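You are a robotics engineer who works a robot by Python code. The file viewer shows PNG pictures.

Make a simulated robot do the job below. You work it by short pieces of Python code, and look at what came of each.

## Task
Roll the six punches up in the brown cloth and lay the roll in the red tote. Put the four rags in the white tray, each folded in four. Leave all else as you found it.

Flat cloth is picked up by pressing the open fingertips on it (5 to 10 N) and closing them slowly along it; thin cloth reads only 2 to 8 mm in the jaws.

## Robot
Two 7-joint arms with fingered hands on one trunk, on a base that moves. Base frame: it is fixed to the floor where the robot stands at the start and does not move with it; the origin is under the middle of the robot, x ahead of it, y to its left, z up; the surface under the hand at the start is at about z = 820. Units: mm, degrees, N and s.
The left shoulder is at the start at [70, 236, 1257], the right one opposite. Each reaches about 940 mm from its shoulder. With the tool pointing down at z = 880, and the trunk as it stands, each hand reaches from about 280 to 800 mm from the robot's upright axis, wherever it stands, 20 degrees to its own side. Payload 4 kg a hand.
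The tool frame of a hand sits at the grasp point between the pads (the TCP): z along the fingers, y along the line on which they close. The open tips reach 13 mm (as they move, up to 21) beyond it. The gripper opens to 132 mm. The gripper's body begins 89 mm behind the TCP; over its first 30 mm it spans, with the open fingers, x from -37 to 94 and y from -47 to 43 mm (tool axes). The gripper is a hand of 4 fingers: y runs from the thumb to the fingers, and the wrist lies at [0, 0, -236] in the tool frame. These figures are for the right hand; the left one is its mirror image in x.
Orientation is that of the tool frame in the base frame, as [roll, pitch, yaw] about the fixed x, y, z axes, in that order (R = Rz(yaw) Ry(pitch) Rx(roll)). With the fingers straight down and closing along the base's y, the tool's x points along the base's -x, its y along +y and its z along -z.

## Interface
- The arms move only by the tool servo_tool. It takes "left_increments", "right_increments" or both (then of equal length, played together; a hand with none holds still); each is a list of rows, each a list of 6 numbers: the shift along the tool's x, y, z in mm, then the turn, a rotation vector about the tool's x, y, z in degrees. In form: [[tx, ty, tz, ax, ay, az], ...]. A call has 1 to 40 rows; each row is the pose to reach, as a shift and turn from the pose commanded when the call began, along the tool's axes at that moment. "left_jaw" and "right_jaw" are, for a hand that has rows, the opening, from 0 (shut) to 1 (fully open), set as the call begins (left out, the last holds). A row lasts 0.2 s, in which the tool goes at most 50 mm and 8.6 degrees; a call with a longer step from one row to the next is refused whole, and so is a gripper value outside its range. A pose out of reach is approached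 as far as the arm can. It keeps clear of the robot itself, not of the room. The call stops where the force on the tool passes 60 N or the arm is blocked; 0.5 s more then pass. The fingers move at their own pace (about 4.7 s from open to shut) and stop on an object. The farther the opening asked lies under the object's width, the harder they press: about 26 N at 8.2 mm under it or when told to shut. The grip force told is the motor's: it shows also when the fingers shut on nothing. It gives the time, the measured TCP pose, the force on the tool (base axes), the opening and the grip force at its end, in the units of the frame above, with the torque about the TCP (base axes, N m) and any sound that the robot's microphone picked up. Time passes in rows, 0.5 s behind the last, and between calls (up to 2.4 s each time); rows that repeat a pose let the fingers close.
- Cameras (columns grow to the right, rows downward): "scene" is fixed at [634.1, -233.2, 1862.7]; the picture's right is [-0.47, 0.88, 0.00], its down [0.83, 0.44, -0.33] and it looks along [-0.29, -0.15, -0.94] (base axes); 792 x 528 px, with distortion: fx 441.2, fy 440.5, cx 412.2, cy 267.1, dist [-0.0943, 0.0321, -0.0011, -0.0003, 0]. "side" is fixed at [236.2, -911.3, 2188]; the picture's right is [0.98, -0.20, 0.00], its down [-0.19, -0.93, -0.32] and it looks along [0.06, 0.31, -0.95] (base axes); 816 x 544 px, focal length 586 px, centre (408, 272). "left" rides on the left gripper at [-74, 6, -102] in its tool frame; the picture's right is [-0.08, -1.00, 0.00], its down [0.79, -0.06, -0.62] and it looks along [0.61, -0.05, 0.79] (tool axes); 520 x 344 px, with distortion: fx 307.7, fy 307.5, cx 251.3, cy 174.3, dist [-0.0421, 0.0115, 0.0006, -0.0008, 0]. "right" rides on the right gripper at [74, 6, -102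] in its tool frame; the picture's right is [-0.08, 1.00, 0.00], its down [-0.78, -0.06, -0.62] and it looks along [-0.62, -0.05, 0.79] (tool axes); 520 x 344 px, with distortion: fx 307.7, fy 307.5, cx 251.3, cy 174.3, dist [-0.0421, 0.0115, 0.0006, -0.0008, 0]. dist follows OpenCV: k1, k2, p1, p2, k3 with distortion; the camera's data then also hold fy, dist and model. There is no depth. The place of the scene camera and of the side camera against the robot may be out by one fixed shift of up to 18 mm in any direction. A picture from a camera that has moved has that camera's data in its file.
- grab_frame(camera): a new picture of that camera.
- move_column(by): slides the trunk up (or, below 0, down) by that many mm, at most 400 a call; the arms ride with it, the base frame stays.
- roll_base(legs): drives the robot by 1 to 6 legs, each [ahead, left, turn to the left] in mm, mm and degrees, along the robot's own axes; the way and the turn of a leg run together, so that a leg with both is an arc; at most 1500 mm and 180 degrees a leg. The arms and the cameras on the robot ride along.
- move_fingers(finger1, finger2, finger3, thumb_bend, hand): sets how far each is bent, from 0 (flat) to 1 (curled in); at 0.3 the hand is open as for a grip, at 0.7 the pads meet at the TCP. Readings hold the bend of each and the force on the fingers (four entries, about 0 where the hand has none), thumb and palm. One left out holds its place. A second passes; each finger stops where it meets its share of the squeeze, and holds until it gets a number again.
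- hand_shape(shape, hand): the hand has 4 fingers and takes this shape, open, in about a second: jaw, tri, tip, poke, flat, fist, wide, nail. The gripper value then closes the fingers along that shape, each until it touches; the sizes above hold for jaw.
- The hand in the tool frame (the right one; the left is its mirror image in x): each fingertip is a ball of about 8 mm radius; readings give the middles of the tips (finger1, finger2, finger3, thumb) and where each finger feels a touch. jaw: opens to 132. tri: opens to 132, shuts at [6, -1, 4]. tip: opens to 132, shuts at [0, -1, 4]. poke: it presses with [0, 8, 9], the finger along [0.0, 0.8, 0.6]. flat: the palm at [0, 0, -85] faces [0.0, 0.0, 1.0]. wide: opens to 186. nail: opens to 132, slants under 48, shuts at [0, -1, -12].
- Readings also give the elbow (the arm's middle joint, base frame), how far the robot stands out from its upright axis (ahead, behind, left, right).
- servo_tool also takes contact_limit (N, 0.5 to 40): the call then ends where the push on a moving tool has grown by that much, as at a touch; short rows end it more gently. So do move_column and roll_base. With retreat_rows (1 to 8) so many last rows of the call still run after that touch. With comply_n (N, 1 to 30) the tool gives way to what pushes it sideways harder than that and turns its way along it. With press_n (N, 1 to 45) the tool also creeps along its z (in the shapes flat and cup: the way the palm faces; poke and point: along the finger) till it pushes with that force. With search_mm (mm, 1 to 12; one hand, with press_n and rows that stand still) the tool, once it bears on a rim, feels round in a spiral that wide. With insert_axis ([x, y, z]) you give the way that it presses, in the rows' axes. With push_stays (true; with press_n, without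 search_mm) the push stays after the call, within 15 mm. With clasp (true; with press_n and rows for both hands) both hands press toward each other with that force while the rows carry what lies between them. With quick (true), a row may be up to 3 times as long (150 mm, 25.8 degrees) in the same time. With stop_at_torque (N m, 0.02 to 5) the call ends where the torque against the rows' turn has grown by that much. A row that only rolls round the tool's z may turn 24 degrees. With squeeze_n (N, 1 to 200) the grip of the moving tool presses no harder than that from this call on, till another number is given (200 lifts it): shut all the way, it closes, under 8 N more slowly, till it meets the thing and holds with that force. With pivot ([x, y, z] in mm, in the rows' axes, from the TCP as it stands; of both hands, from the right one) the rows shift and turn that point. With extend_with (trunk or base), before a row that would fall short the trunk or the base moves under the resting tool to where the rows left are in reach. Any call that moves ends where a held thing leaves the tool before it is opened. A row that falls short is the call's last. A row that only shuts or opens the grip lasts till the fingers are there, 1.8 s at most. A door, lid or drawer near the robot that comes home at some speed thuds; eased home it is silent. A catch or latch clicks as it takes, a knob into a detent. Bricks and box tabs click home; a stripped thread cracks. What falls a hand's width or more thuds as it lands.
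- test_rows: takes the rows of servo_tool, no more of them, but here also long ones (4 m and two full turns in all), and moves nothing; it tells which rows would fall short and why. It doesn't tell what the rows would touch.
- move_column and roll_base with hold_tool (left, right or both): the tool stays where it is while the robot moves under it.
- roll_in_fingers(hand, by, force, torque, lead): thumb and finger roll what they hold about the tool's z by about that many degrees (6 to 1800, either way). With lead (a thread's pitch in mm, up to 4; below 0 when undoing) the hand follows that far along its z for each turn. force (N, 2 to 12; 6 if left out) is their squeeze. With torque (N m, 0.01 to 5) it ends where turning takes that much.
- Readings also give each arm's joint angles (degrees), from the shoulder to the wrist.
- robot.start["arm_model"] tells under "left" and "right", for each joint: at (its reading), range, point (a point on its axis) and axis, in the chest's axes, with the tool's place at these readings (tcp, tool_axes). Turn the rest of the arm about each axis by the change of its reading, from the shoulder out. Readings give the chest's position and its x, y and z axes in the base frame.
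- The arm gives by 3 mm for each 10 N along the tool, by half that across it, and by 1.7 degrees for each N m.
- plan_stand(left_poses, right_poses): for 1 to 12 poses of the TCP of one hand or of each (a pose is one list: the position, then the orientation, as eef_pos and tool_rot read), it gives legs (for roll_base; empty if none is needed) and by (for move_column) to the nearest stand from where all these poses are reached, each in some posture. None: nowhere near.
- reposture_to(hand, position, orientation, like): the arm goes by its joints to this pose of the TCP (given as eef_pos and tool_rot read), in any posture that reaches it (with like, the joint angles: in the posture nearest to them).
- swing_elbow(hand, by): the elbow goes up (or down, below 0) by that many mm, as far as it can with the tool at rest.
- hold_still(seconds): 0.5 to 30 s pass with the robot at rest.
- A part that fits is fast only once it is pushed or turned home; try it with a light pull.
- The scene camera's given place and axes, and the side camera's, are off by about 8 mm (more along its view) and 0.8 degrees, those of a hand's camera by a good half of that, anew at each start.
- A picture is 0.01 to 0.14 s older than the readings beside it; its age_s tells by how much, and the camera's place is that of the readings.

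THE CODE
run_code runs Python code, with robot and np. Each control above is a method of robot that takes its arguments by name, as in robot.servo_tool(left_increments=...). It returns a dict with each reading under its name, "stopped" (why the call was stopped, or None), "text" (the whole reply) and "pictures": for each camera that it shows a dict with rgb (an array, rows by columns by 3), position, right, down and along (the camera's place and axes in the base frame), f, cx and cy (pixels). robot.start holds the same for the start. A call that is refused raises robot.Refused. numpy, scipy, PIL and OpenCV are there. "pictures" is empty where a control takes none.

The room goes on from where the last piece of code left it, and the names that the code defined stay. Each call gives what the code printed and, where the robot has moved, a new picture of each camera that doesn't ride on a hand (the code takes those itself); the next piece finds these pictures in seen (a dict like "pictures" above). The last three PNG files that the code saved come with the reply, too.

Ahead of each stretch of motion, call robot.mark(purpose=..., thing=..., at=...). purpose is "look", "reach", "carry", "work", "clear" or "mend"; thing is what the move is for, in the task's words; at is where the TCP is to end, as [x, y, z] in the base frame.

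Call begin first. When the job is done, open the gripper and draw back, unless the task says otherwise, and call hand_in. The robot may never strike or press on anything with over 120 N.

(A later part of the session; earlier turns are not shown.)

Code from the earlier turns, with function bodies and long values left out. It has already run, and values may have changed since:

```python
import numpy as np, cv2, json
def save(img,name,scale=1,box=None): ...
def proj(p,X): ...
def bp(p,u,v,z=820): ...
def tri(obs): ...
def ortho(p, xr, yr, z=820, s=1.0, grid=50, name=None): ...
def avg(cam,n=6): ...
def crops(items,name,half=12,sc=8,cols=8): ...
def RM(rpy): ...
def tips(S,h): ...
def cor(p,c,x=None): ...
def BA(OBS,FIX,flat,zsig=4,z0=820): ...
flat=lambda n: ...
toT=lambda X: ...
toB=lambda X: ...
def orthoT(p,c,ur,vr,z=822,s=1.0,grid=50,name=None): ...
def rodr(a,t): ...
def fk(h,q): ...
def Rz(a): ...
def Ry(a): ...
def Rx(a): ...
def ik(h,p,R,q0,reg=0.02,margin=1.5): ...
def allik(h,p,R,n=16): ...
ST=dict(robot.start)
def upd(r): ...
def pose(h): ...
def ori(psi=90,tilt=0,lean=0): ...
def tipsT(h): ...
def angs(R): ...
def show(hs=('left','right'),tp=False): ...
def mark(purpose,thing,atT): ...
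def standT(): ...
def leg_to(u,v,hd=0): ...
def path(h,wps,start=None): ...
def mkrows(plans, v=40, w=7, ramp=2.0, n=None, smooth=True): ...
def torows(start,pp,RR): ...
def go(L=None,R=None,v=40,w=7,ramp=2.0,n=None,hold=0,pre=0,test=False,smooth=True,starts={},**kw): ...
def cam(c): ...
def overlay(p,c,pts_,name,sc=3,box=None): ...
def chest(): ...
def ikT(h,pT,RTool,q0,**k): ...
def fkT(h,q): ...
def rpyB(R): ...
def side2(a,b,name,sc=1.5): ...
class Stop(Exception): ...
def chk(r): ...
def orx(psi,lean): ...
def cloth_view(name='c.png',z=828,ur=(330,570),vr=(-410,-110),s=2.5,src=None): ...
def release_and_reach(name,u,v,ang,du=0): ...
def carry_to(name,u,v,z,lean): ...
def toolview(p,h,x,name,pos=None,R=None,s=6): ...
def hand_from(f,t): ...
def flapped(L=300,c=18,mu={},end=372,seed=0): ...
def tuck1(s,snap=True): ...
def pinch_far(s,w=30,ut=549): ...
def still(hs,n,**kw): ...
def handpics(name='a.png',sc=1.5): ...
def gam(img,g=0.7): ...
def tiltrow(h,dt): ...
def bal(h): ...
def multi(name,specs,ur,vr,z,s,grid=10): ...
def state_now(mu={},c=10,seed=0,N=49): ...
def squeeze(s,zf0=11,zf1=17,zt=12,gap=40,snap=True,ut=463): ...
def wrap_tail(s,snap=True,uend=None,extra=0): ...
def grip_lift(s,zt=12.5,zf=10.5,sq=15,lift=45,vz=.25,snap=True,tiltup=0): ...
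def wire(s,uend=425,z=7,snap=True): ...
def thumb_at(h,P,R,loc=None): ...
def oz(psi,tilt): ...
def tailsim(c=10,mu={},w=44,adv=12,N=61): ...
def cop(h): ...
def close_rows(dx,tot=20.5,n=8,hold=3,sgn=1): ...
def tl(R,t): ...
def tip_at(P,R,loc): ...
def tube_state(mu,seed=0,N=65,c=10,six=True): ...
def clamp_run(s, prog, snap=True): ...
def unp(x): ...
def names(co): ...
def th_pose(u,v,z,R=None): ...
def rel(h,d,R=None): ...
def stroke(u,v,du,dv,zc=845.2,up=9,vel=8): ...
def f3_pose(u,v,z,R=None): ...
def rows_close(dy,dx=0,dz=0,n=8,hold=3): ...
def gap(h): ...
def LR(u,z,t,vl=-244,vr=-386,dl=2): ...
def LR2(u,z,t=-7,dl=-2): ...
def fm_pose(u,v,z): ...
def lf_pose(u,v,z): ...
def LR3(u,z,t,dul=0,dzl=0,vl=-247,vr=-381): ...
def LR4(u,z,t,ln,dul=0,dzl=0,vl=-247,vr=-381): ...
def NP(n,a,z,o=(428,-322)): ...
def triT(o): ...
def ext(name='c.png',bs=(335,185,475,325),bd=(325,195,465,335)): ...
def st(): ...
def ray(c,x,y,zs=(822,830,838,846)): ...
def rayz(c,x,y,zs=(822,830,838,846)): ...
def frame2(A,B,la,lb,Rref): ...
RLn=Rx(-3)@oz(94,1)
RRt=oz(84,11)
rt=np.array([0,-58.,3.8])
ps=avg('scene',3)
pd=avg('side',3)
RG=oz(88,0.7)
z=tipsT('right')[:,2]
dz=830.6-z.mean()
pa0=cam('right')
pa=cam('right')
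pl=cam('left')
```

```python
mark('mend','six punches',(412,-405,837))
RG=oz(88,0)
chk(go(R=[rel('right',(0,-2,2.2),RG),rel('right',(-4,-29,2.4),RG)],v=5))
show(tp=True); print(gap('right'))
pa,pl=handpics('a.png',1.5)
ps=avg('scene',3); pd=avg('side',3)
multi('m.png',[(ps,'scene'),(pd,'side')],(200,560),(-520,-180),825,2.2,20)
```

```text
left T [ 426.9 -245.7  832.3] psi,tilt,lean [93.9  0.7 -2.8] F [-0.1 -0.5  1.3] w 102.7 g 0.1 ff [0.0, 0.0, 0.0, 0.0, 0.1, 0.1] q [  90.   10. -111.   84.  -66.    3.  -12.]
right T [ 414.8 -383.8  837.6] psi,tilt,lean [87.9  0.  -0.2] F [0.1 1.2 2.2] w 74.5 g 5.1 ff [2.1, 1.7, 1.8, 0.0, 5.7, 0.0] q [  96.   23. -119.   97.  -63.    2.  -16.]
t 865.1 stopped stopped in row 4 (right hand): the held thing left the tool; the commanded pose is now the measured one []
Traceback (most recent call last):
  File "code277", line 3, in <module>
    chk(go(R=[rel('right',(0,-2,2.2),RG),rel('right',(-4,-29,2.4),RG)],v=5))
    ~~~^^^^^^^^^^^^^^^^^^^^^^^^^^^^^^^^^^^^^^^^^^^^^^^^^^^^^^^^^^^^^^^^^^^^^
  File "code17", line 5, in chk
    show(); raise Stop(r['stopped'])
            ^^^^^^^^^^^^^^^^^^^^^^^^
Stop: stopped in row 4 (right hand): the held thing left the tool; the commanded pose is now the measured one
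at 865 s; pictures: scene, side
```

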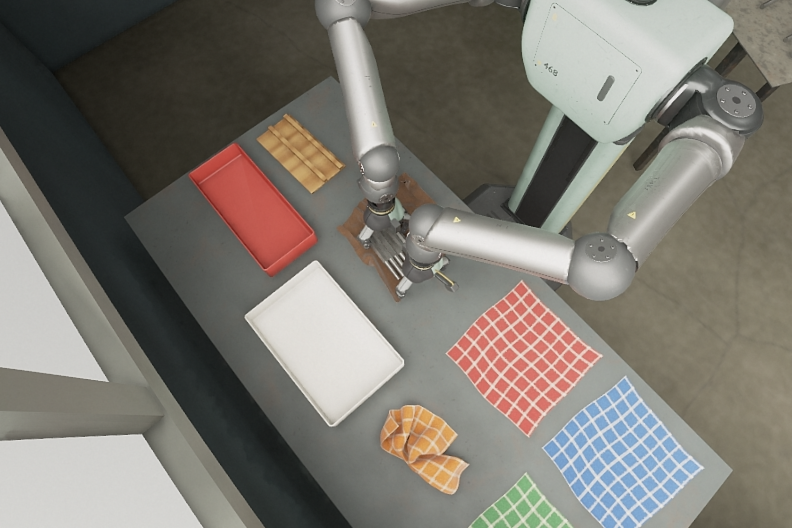

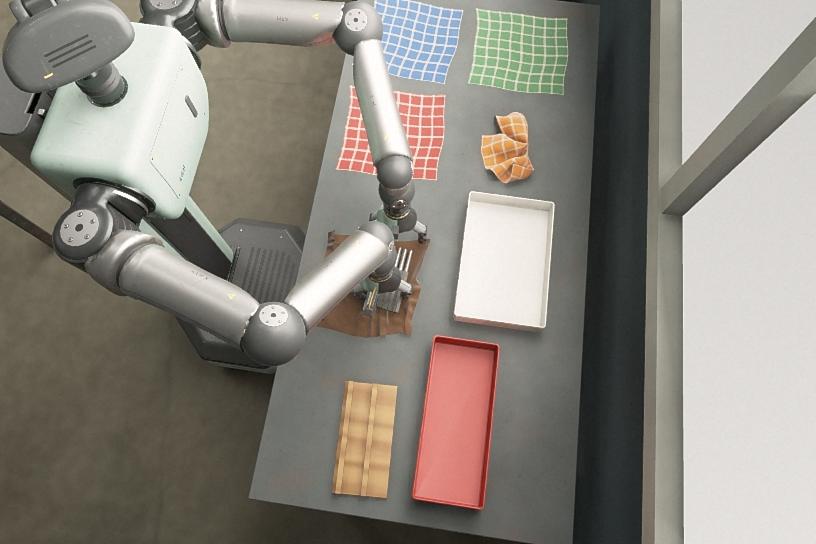

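```python
chk(still(['left'],3,press_n=10))
mark('mend','six punches',(412,-407,837))
r=go(R=[rel('right',(-3,-23,-0.8),RG)],v=4)
show(tp=True); print(gap('right'))
pa,pl=handpics('a.png',1.5)
ps=avg('scene',3); pd=avg('side',3)
multi('m.png',[(ps,'scene'),(pd,'side')],(200,560),(-520,-180),825,2.2,20)
```

```text
left T [ 427.1 -246.6  831.5] psi,tilt,lean [93.7  0.7 -2.7] F [-0.4  0.9 10.6] w 103.0 g 0.0 ff [5.0, 0.0, 0.1, 0.0, 0.0, 0.0] q [  90.   10. -111.   83.  -67.    4.  -12.]
   tips [[-23.0, 60.3, 5.2], [0.3, 59.9, 4.9], [22.4, 59.6, 4.9], [-0.1, -60.4, 2.7]] bend [0.38, 0.39, 0.39, 0.39] T [[365.4, -227.8, 826.2], [367.3, -251.0, 827.6], [369.0, -273.0, 828.6], [487.3, -242.8, 827.9]]
right T [ 412.  -406.6  837. ] psi,tilt,lean [87.9  0.  -0.2] F [0.4 2.7 4.3] w 73.8 g 4.9 ff [2.4, 2.2, 2.2, 0.1, 6.4, 0.0] q [  96.   27. -120.   98.  -63.    2.  -18.]
   tips [[22.4, 43.0, 5.7], [0.1, 42.0, 4.7], [-23.2, 41.3, 5.2], [-0.8, -54.1, 2.5]] bend [0.49, 0.49, 0.5, 0.45] T [[368.2, -427.4, 831.4], [370.0, -405.2, 832.3], [371.6, -381.9, 831.7], [466.1, -407.8, 834.5]]
t 870.5 stopped None []
96.1
at 874 s; pictures: scene, side, a.png, m.png
```

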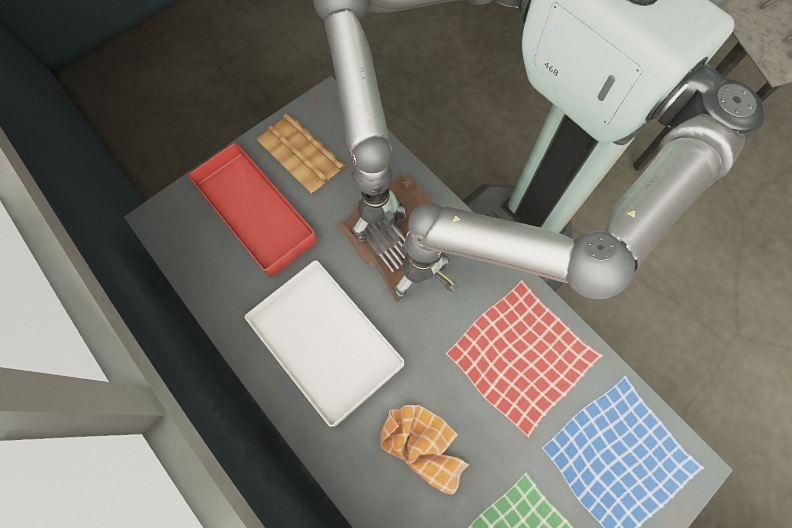

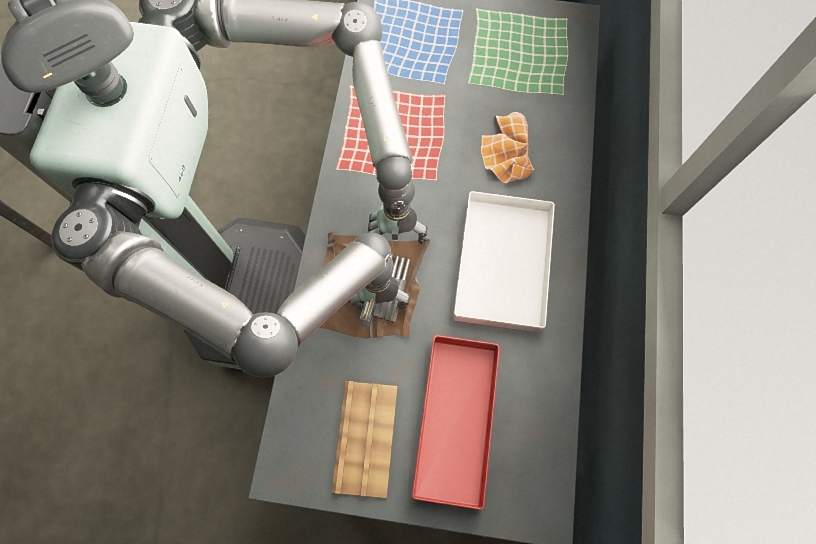

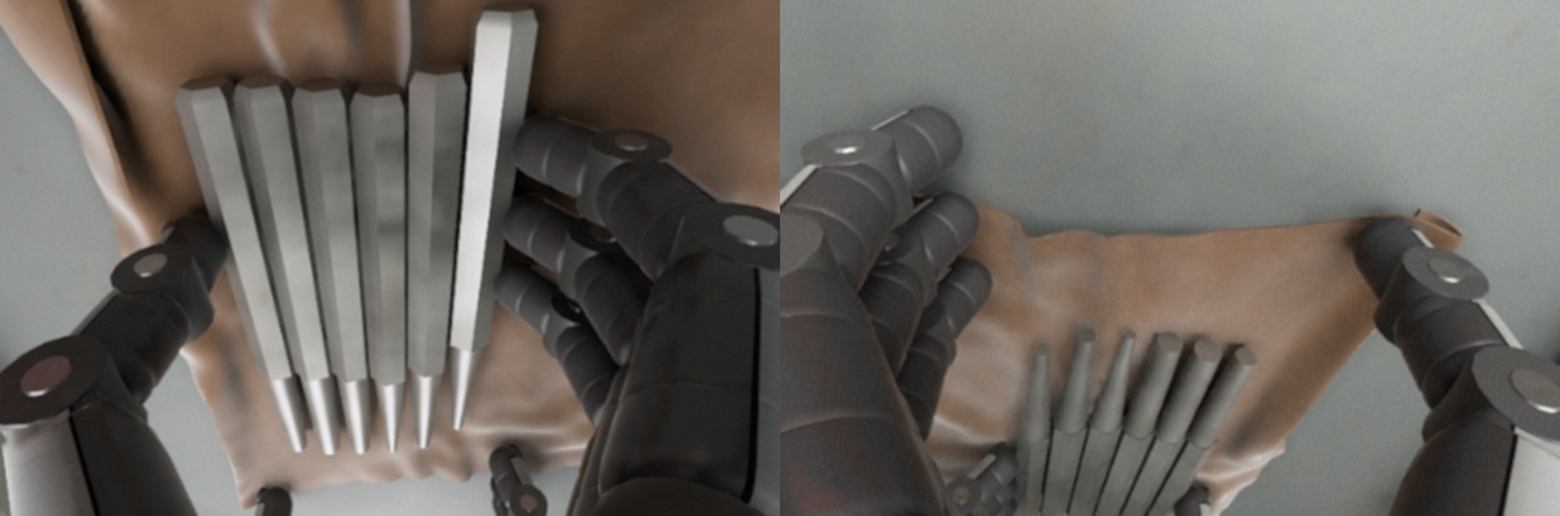

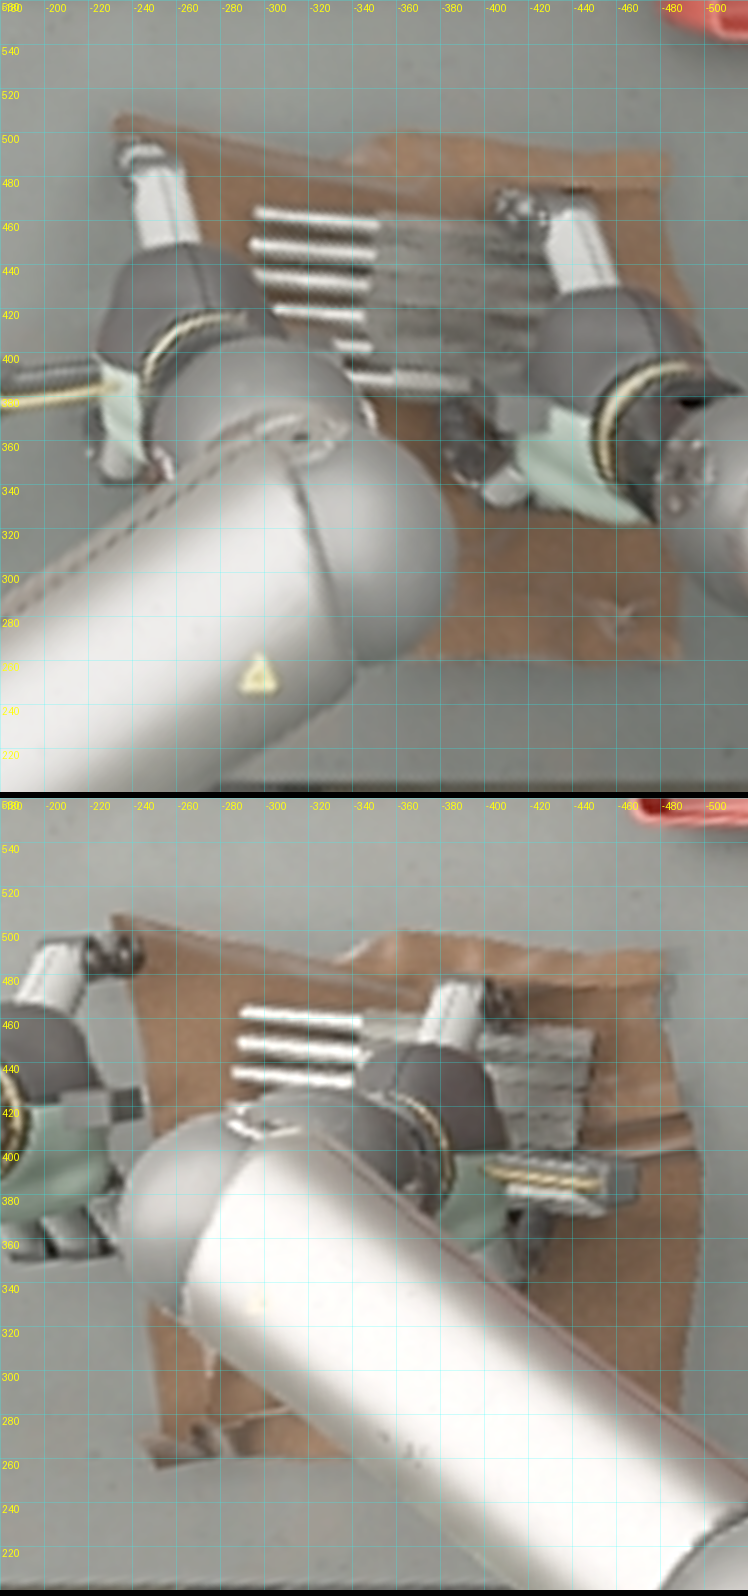

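```python
mark('mend','six punches',(417,-385,836))
RG=oz(87,1.0)
chk(still(['right'],3,right_jaw=0.68))
chk(go(R=[rel('right',(3,10,1.0),RG),((418,-385,836.5),RG)],n=4,hold=1))
show(['right'],tp=True)
r=upd(robot.servo_tool(right_increments=[[0.]*6]*4,right_jaw=0.42,squeeze_n=15))
show(['right'],tp=True)
f2=np.array(ST['right_fingertips'][1]); P2=tipsT('right')[1]
RG2=oz(87,-8.5)
r=go(R=[(tip_at(P2,RG2,f2),RG2)],n=8,hold=2)
show(['right'],tp=True); print(gap('right'))
pa,pl=handpics('a.png',1.5)
```

```text
right T [ 418.2 -384.5  836.8] psi,tilt,lean [87.3  1.4  0.5] F [-0.1  0.3  1. ] w 90.1 g 0.2 ff [0.0, 0.0, 0.0, 0.1, 0.1, 0.0] q [  95.   23. -118.   94.  -64.    4.  -17.]
   tips [[22.8, 53.7, 4.9], [-0.5, 52.8, 5.1], [-23.4, 52.1, 4.6], [0.0, -54.0, 2.6]] bend [0.43, 0.42, 0.42, 0.43] T [[363.3, -404.7, 833.1], [365.3, -381.5, 833.0], [367.1, -358.6, 833.6], [472.0, -387.0, 832.9]]
t 877.7 stopped None []
right T [ 417.6 -384.7  837.3] psi,tilt,lean [87.3  1.4  0.5] F [-0.8  0.2  2.8] w 76.2 g 5.2 ff [2.1, 1.7, 1.9, 0.1, 5.1, 0.0] q [  95.   24. -118.   94.  -64.    4.  -17.]
   tips [[22.3, 46.2, 5.0], [-0.5, 45.8, 4.8], [-23.6, 44.8, 5.1], [-0.2, -50.2, 3.9]] bend [0.47, 0.47, 0.48, 0.46] T [[370.3, -404.8, 833.3], [371.8, -382.0, 833.6], [373.8, -359.0, 833.5], [467.6, -386.8, 832.2]]
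t 883.5 stopped None []
right T [ 416.5 -385.3  844.6] psi,tilt,lean [86.5 -8.6 -0.4] F [-0.7  0.6  0.9] w 54.7 g 0.1 ff [0.2, 0.2, 0.3, 0.1, 0.1, 0.0] q [  97.   26. -118.  104.  -62.   -9.  -10.]
   tips [[22.6, 35.6, 4.4], [0.7, 35.7, 5.7], [-22.2, 36.8, 4.4], [0.4, -37.3, 4.4]] bend [0.53, 0.53, 0.53, 0.54] T [[380.7, -405.7, 834.9], [382.1, -383.9, 833.6], [382.2, -360.9, 834.8], [454.0, -388.0, 845.8]]
t 886.0 stopped None []
73.0
at 886 s; pictures: scene, side, a.png
```

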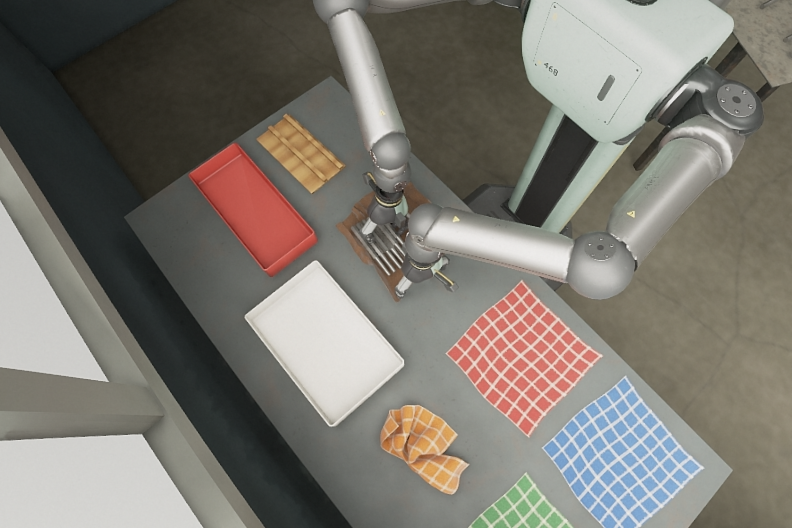

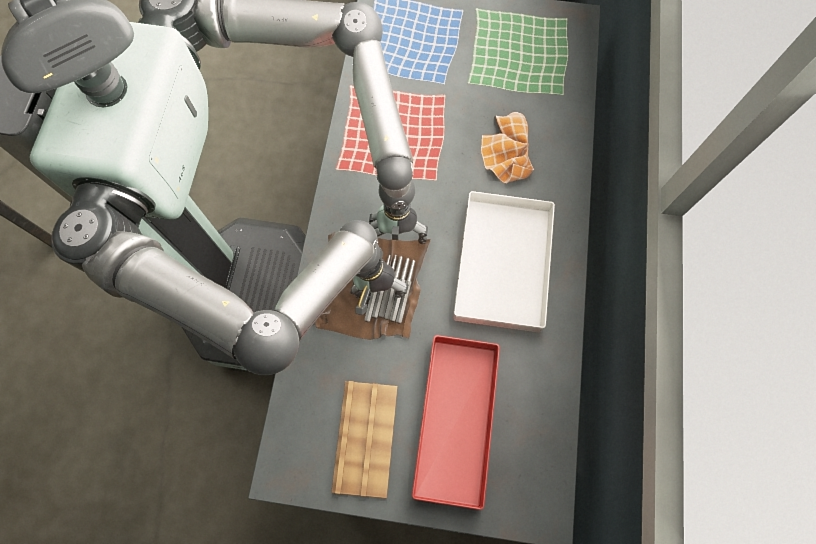

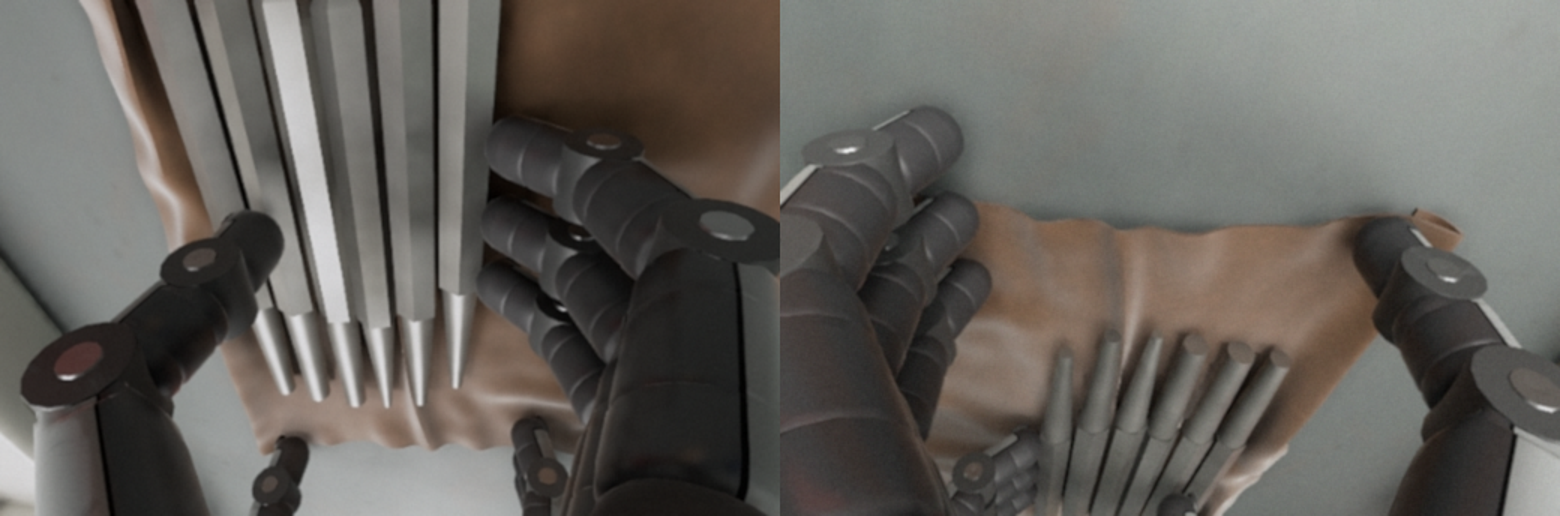

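```python
mark('reach','brown cloth',(484,-452,875))
RLp=oz(-6,0); RRp=oz(180,0)
chk(go(R=[rel('right',(0,0,40),oz(90,-3)),((450,-425,900),oz(125,0))],L=[rel('left',(0,0,45)),((455,-250,895),oz(55,0))],v=25,left_jaw=0.24))
upd(robot.hand_shape(shape='tip',hand='right'))
chk(go(R=[((475,-448,895),oz(160,0)),((482,-452,872),RRp)],L=[((482,-258,890),oz(15,0)),((489,-262,868),RLp)],v=12,w=5,right_jaw=0.24))
show(tp=True)
pa,pl=handpics('a.png',1.5)
multi('h.png',[(pa,'right'),(pl,'left')],(400,540),(-500,-210),823,3.6,10)
```

```text
left T [ 488.8 -262.2  868.2] psi,tilt,lean [-6.1  0.2  0. ] F [-0.1 -0.3  0.5] w 30.9 g 0.2 ff [0.0, 0.1, 0.0, 0.1, 0.0, 0.1] q [ 101.   -2. -127.   70.  -57.   23. -111.]
   tips [[-22.8, 23.4, 5.1], [0.0, 23.4, 4.8], [23.0, 23.6, 4.1], [0.6, -24.7, 4.6]] bend [0.61, 0.61, 0.6, 0.61] T [[514.0, -241.4, 863.0], [491.3, -239.0, 863.4], [468.4, -236.3, 864.2], [485.6, -286.7, 863.6]]
right T [ 481.6 -452.2  871.3] psi,tilt,lean [180.    0.2   0. ] F [0.1 0.7 1.2] w 29.6 g 0.1 ff [0.1, 0.0, 0.1, 0.1, 0.1, 0.1] q [ 102.   26. -124.   86.  -62.   12. -121.]
   tips [[23.1, 101.7, -12.0], [-0.2, 23.7, 6.2], [-22.8, 99.8, -10.2], [-0.4, -24.7, 3.5]] bend [0.01, 0.6, 0.03, 0.61] T [[504.8, -553.9, 883.2], [481.4, -475.9, 865.1], [458.9, -552.0, 881.6], [481.2, -427.5, 867.8]]
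t 893.9 stopped None []
at 894 s; pictures: scene, side, a.png, h.png
```

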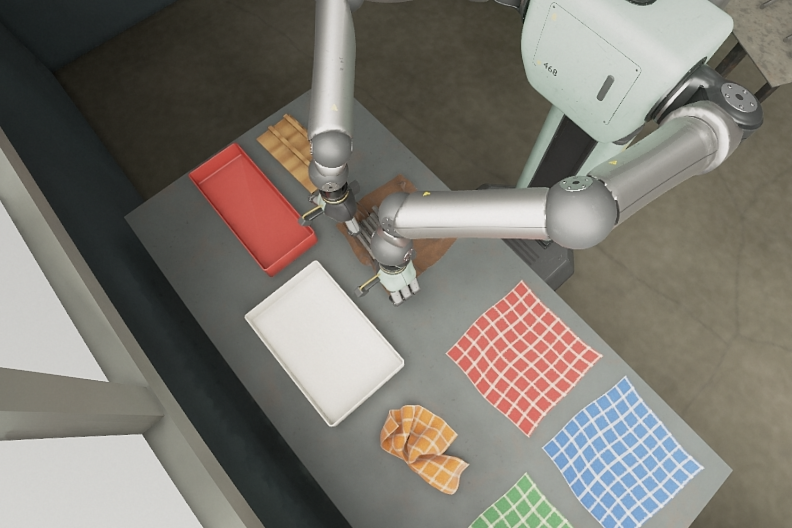

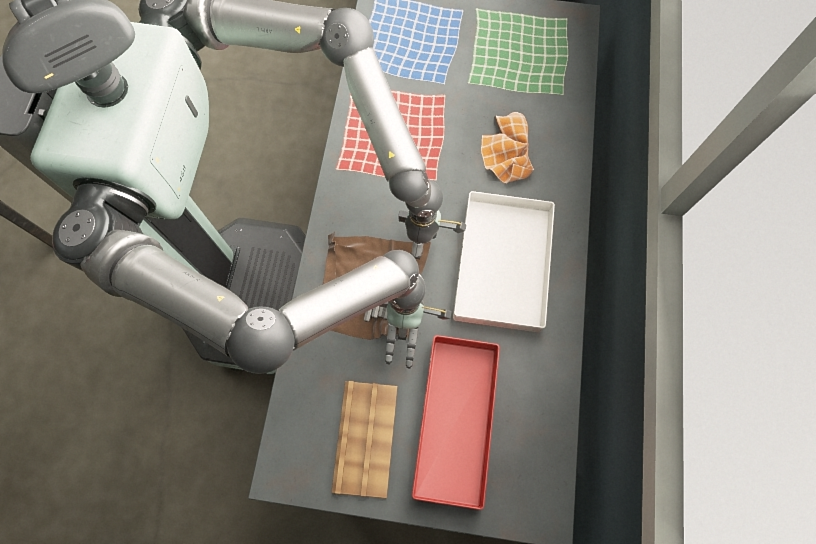

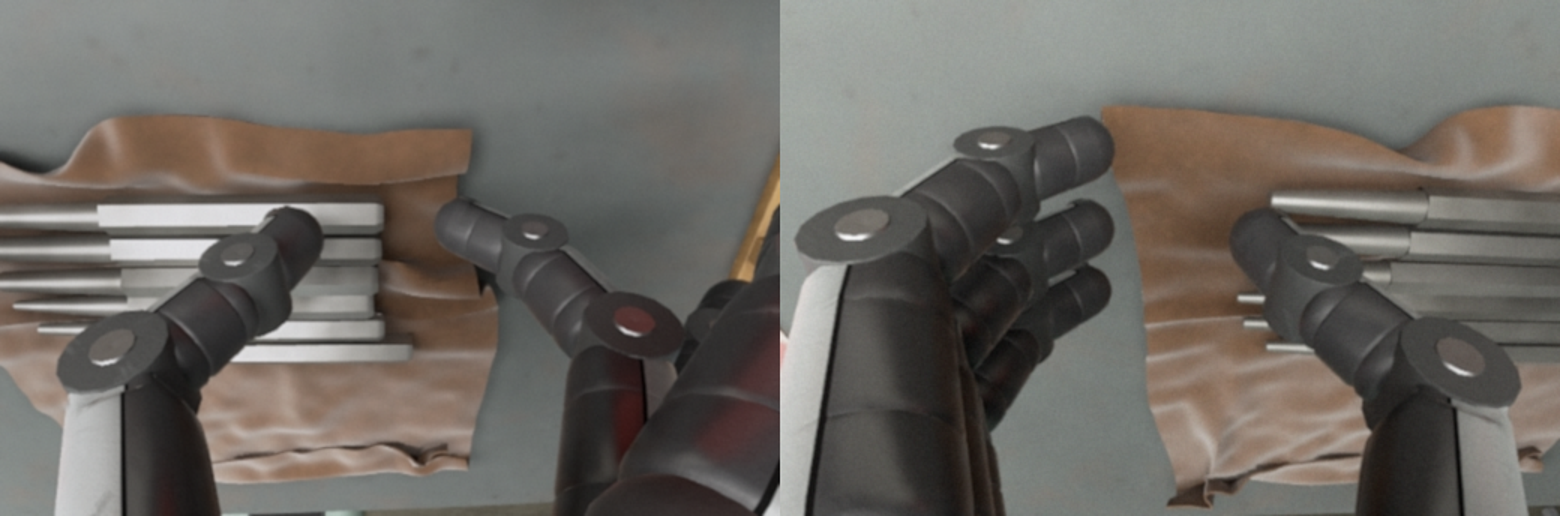

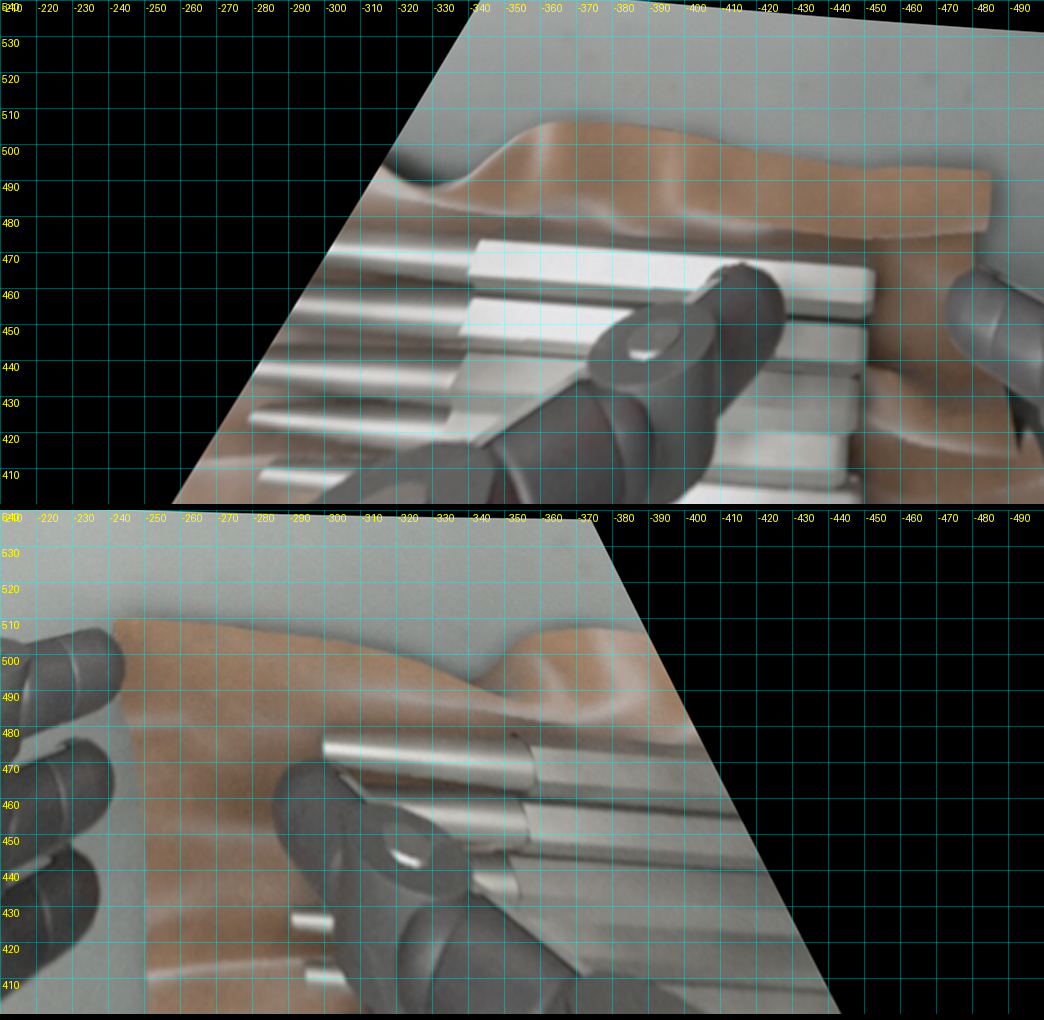

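```python
mark('reach','brown cloth',(484,-452,836))
RRp=Rx(-1)@oz(180,0)
chk(go(L=[((494,-274,850),RLp),((494,-274,833.5),RLp)],R=[((484,-452,852),RRp),((484,-452,836),RRp)],v=9))
chk(still(['left','right'],3,press_n=9))
show(tp=True); print(cop('left'),cop('right'))
mark('work','brown cloth',(484,-442,835))
r=upd(robot.servo_tool(left_increments=rows_close(-8,0.6,n=6,hold=3),right_increments=rows_close(-10,0.6,n=6,hold=3),left_jaw=0,right_jaw=0,press_n=9,squeeze_n=10))
show(tp=True); print(gap('left'),gap('right'))
chk(go(L=[rel('left',(-2,0,18),RLp)],R=[rel('right',(-2,0,18),RRp)],v=8,left_jaw=0,right_jaw=0,squeeze_n=14))
print(gap('left'),gap('right'))
pa,pl=handpics('a.png',1.5)
```

```text
left T [ 493.6 -273.7  832.3] psi,tilt,lean [-6.1 -0.2 -0.3] F [-0.3 -0.2 11. ] w 30.9 g 0.0 ff [0.0, 0.0, 0.1, 0.1, 0.0, 0.0] q [  95.   -5. -127.   63.  -58.   21. -114.]
   tips [[-22.8, 23.4, 5.1], [0.0, 23.4, 4.8], [23.0, 23.6, 4.1], [0.6, -24.7, 4.6]] bend [0.61, 0.61, 0.61, 0.61] T [[518.8, -252.9, 827.2], [496.1, -250.4, 827.4], [473.2, -247.8, 828.0], [490.4, -298.2, 827.8]]
right T [ 484.2 -451.5  834.5] psi,tilt,lean [180.   -0.2  -1. ] F [-0.6  0.3  7.2] w 32.0 g 0.1 ff [0.0, 0.0, 0.0, 0.0, 0.0, 0.0] q [  98.   24. -126.   82.  -60.   11. -121.]
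   tips [[23.1, 101.7, -12.0], [-0.7, 23.8, 5.1], [-22.8, 99.8, -10.2], [-0.4, -24.7, 3.5]] bend [0.01, 0.61, 0.03, 0.61] T [[507.2, -553.0, 848.4], [483.5, -475.4, 829.8], [461.3, -551.1, 846.4], [483.8, -426.9, 830.6]]
t 897.5 stopped None []
[-0.3  0.4] [ 5.4 16.5]
left T [ 493.1 -281.2  832. ] psi,tilt,lean [-6.  0. -1.] F [-0.3 -1.   8.1] w 0.3 g 9.7 ff [0.0, 0.0, 0.1, 0.0, 0.1, 0.0] q [  95.   -5. -126.   62.  -58.   21. -114.]
   tips [[-23.4, -0.1, 3.7], [-0.3, 4.6, 5.1], [22.8, 0.8, 3.4], [0.1, -14.3, 3.7]] bend [0.73, 0.71, 0.73, 0.67] T [[516.4, -283.8, 828.3], [493.9, -276.7, 826.8], [470.5, -278.1, 828.5], [491.5, -295.5, 828.5]]
right T [ 484.6 -440.4  835.2] psi,tilt,lean [179.8  -0.3  -0.3] F [-0.4  1.6  8.5] w 0.0 g 10.2 ff [0.0, 0.0, 0.0, 0.1, 0.0, 0.0] q [  98.   23. -125.   82.  -59.   11. -120.]
   tips [[23.3, 94.6, -5.7], [-0.6, 9.2, 4.6], [-23.0, 95.1, -6.6], [-0.2, -9.2, 4.0]] bend [0.09, 0.7, 0.08, 0.7] T [[507.6, -535.0, 841.5], [484.0, -449.6, 830.6], [461.3, -535.4, 842.2], [484.5, -431.2, 831.2]]
t 899.8 stopped None []
19.0 18.4
18.2 16.9
at 902 s; pictures: scene, side, a.png
```

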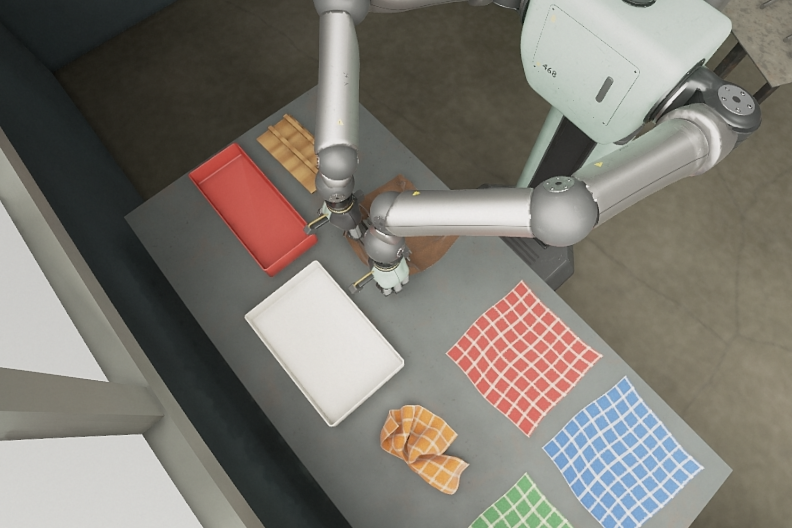

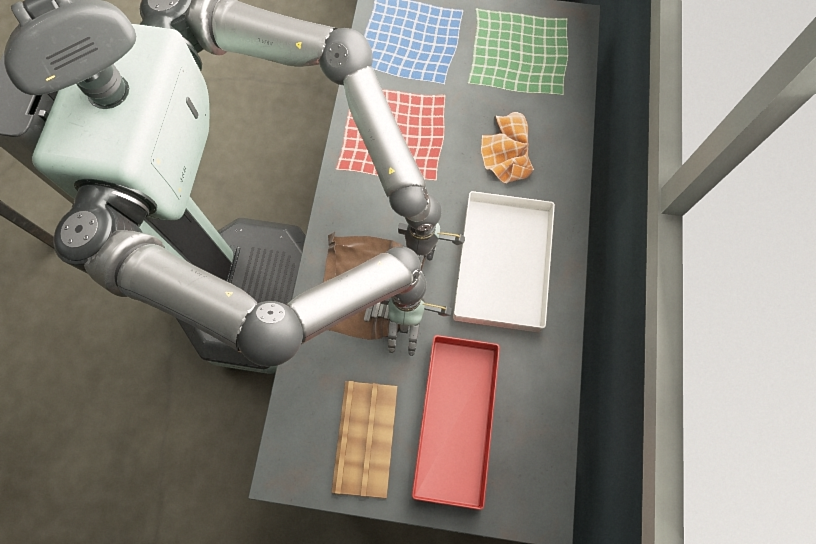

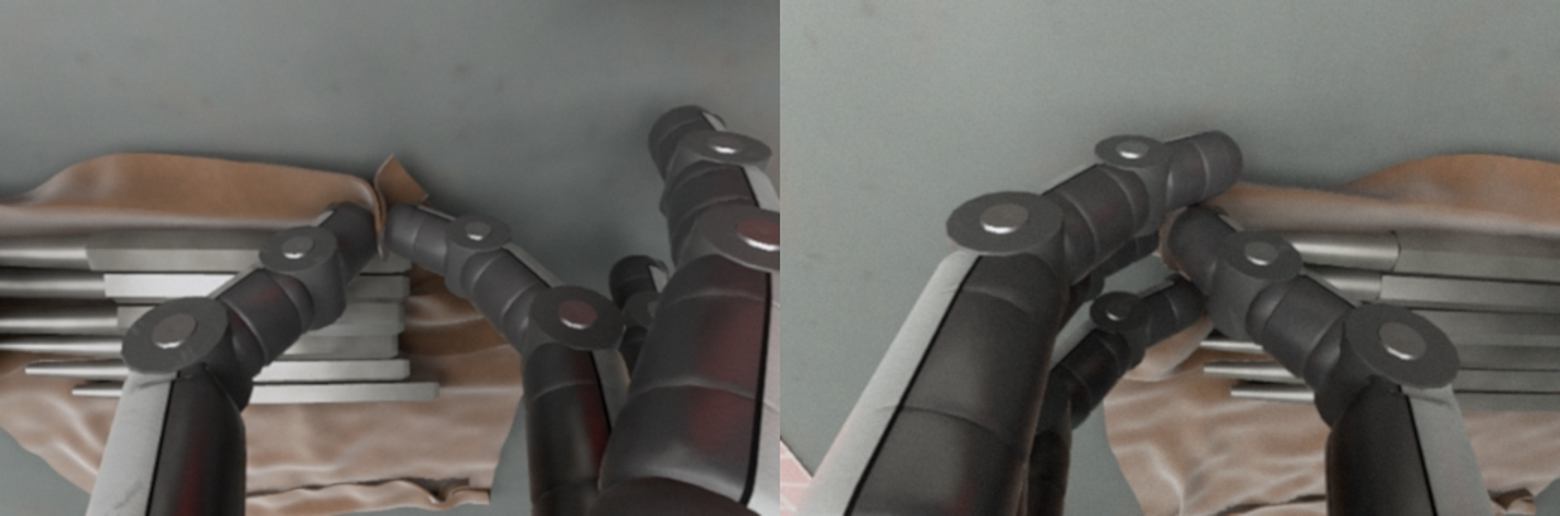

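```python
import time, inspect
st()
```

```text
R [ 482. -442.  849.] [0.2 0.7 0.8] 16.9 | L [-0.6 -0.9 -0.4] 18.2 13.7 [[513.0, 843.0], [492.0, 839.0], [467.0, 843.0], [490.0, 842.0]]
at 902 s; pictures: none, as the robot has not moved
```

```python
ext('c.png'); handpics('a.png',1.5); show(tp=True)
```

```text
left T [ 491.1 -281.8  845.7] psi,tilt,lean [-6.1 -0.1  0.2] F [-0.6 -0.9 -0.4] w 0.0 g 13.7 ff [0.0, 0.1, 0.1, 0.1, 0.1, 0.0] q [  97.   -6. -126.   64.  -59.   21. -113.]
   tips [[-23.1, -7.0, 2.3], [0.1, 9.4, 7.0], [23.8, -4.9, 2.8], [0.4, -8.5, 3.5]] bend [0.76, 0.69, 0.75, 0.7] T [[513.3, -291.2, 843.4], [492.0, -272.4, 838.7], [466.9, -284.1, 842.8], [489.8, -290.2, 842.2]]
right T [ 481.9 -441.7  849.2] psi,tilt,lean [-179.8    0.2   -1.1] F [0.2 0.7 0.8] w 0.0 g 14.1 ff [0.0, 0.1, 0.0, 0.1, 0.0, 0.0] q [ 100.   24. -124.   84.  -61.   11. -120.]
   tips [[22.9, 78.1, 4.5], [-0.2, 7.7, 5.3], [-22.8, 77.7, 4.1], [-0.2, -9.2, 4.0]] bend [0.27, 0.7, 0.26, 0.7] T [[505.1, -519.8, 846.1], [481.7, -449.5, 844.0], [459.4, -519.5, 846.7], [481.7, -432.6, 845.0]]
t 901.5 stopped None []
at 902 s; pictures: c.png, a.png
```

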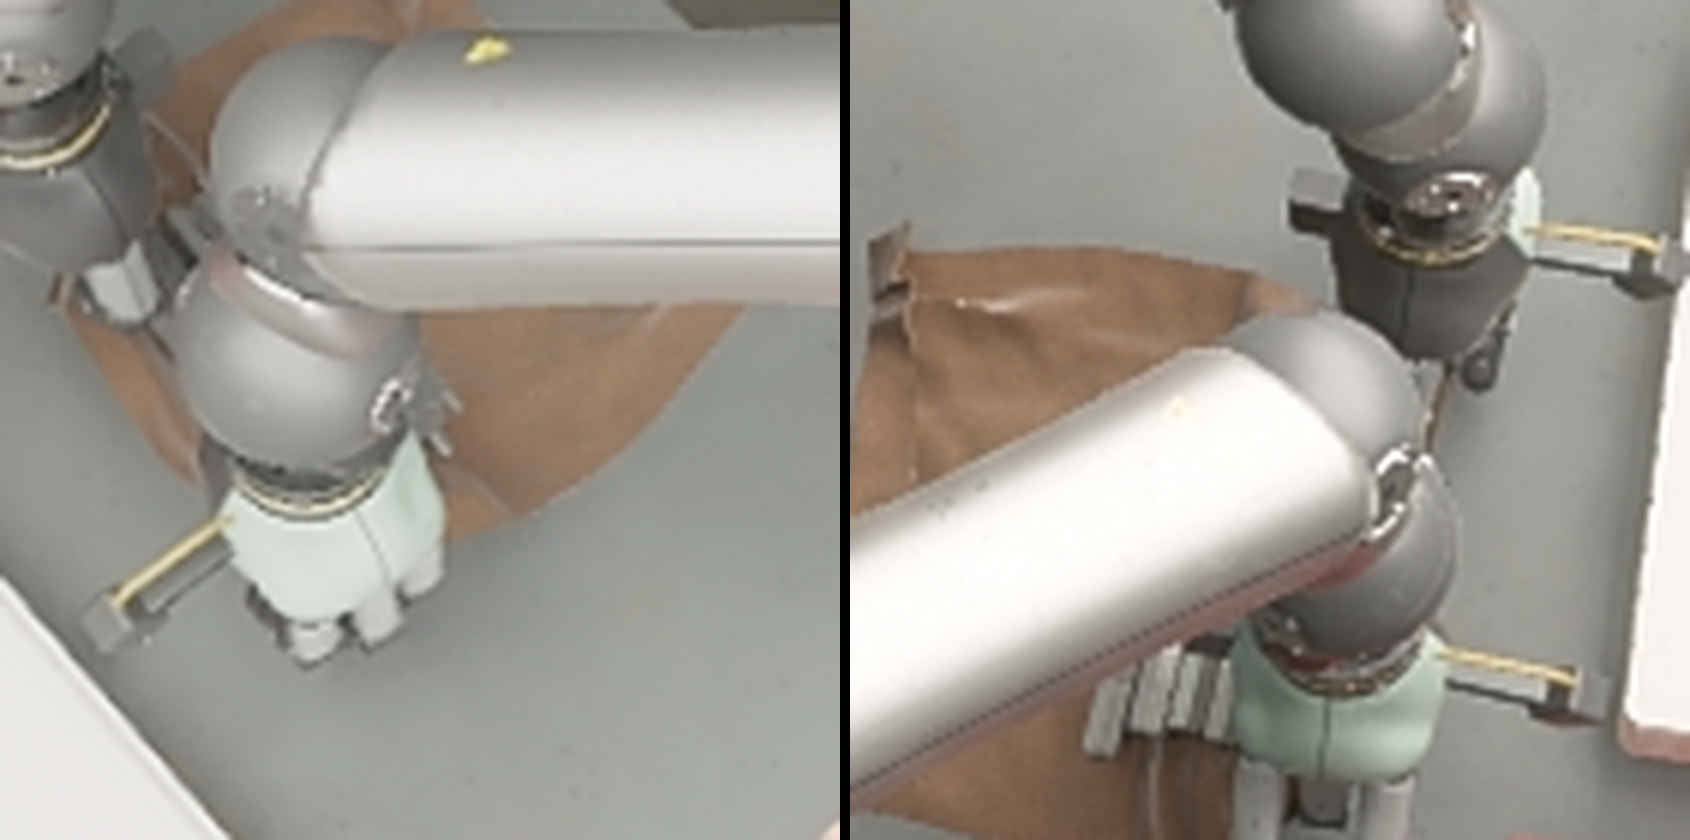

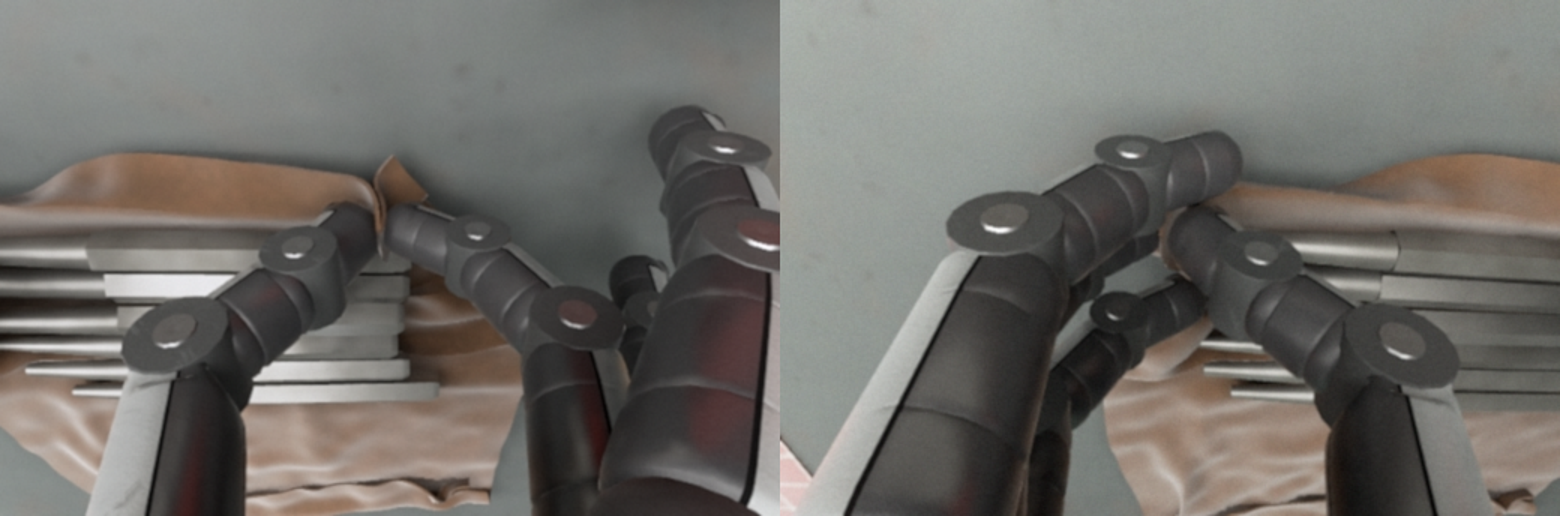

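```python
Lw=[(np.array([474,-279,870.]),Ry(-6)@RLp),(np.array([446,-277,882.]),Ry(-12)@RLp)]
Rw=[(np.array([468,-445,873.]),Ry(-6)@RRp),(np.array([441,-448,885.]),Ry(-12)@RRp)]
go(L=Lw,R=Rw,v=6,test=True)
mark('work','brown cloth: roll the flap over the punches',Rw[-1][0])
r=go(L=Lw,R=Rw,v=6,hold=2); chk(r); show(); st(); handpics('a.png',1.5)
```

```text
13 rows: every row is in reach
left fingertips at the last pose, as now bent (base frame): [[343.0, -428.0, 885.0], [331.0, -404.0, 876.0], [304.0, -406.0, 875.0], [323.0, -419.0, 880.0]]
right fingertips at the last pose, as now bent (base frame): [[259.0, -652.0, 888.0], [262.0, -579.0, 881.0], [216.0, -637.0, 878.0], [267.0, -563.0, 881.0]]
left T [ 445.5 -277.4  882.4] psi,tilt,lean [ -6.1 -11.8  -0.2] F [ 0.  -3.4 -0.7] w 0.0 g 14.2 ff [0.1, 0.0, 0.0, 0.0, 0.1, 0.0] q [ 104.    3. -120.   92.  -59.    0.  -97.]
right T [ 441.4 -447.8  885.4] psi,tilt,lean [179.7 -12.1  -0.8] F [0.6 2.8 0.6] w 0.0 g 14.2 ff [0.0, 0.0, 0.0, 0.0, 0.0, 0.0] q [ 105.   34. -123.  109.  -60.   -8. -108.]
t 904.9 stopped None []
R [ 441. -448.  885.] [0.6 2.8 0.6] 16.9 | L [ 0.  -3.4 -0.7] 18.2 14.2 [[468.0, 885.0], [448.0, 876.0], [423.0, 875.0], [445.0, 879.0]]
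at 905 s; pictures: scene, side, a.png
```

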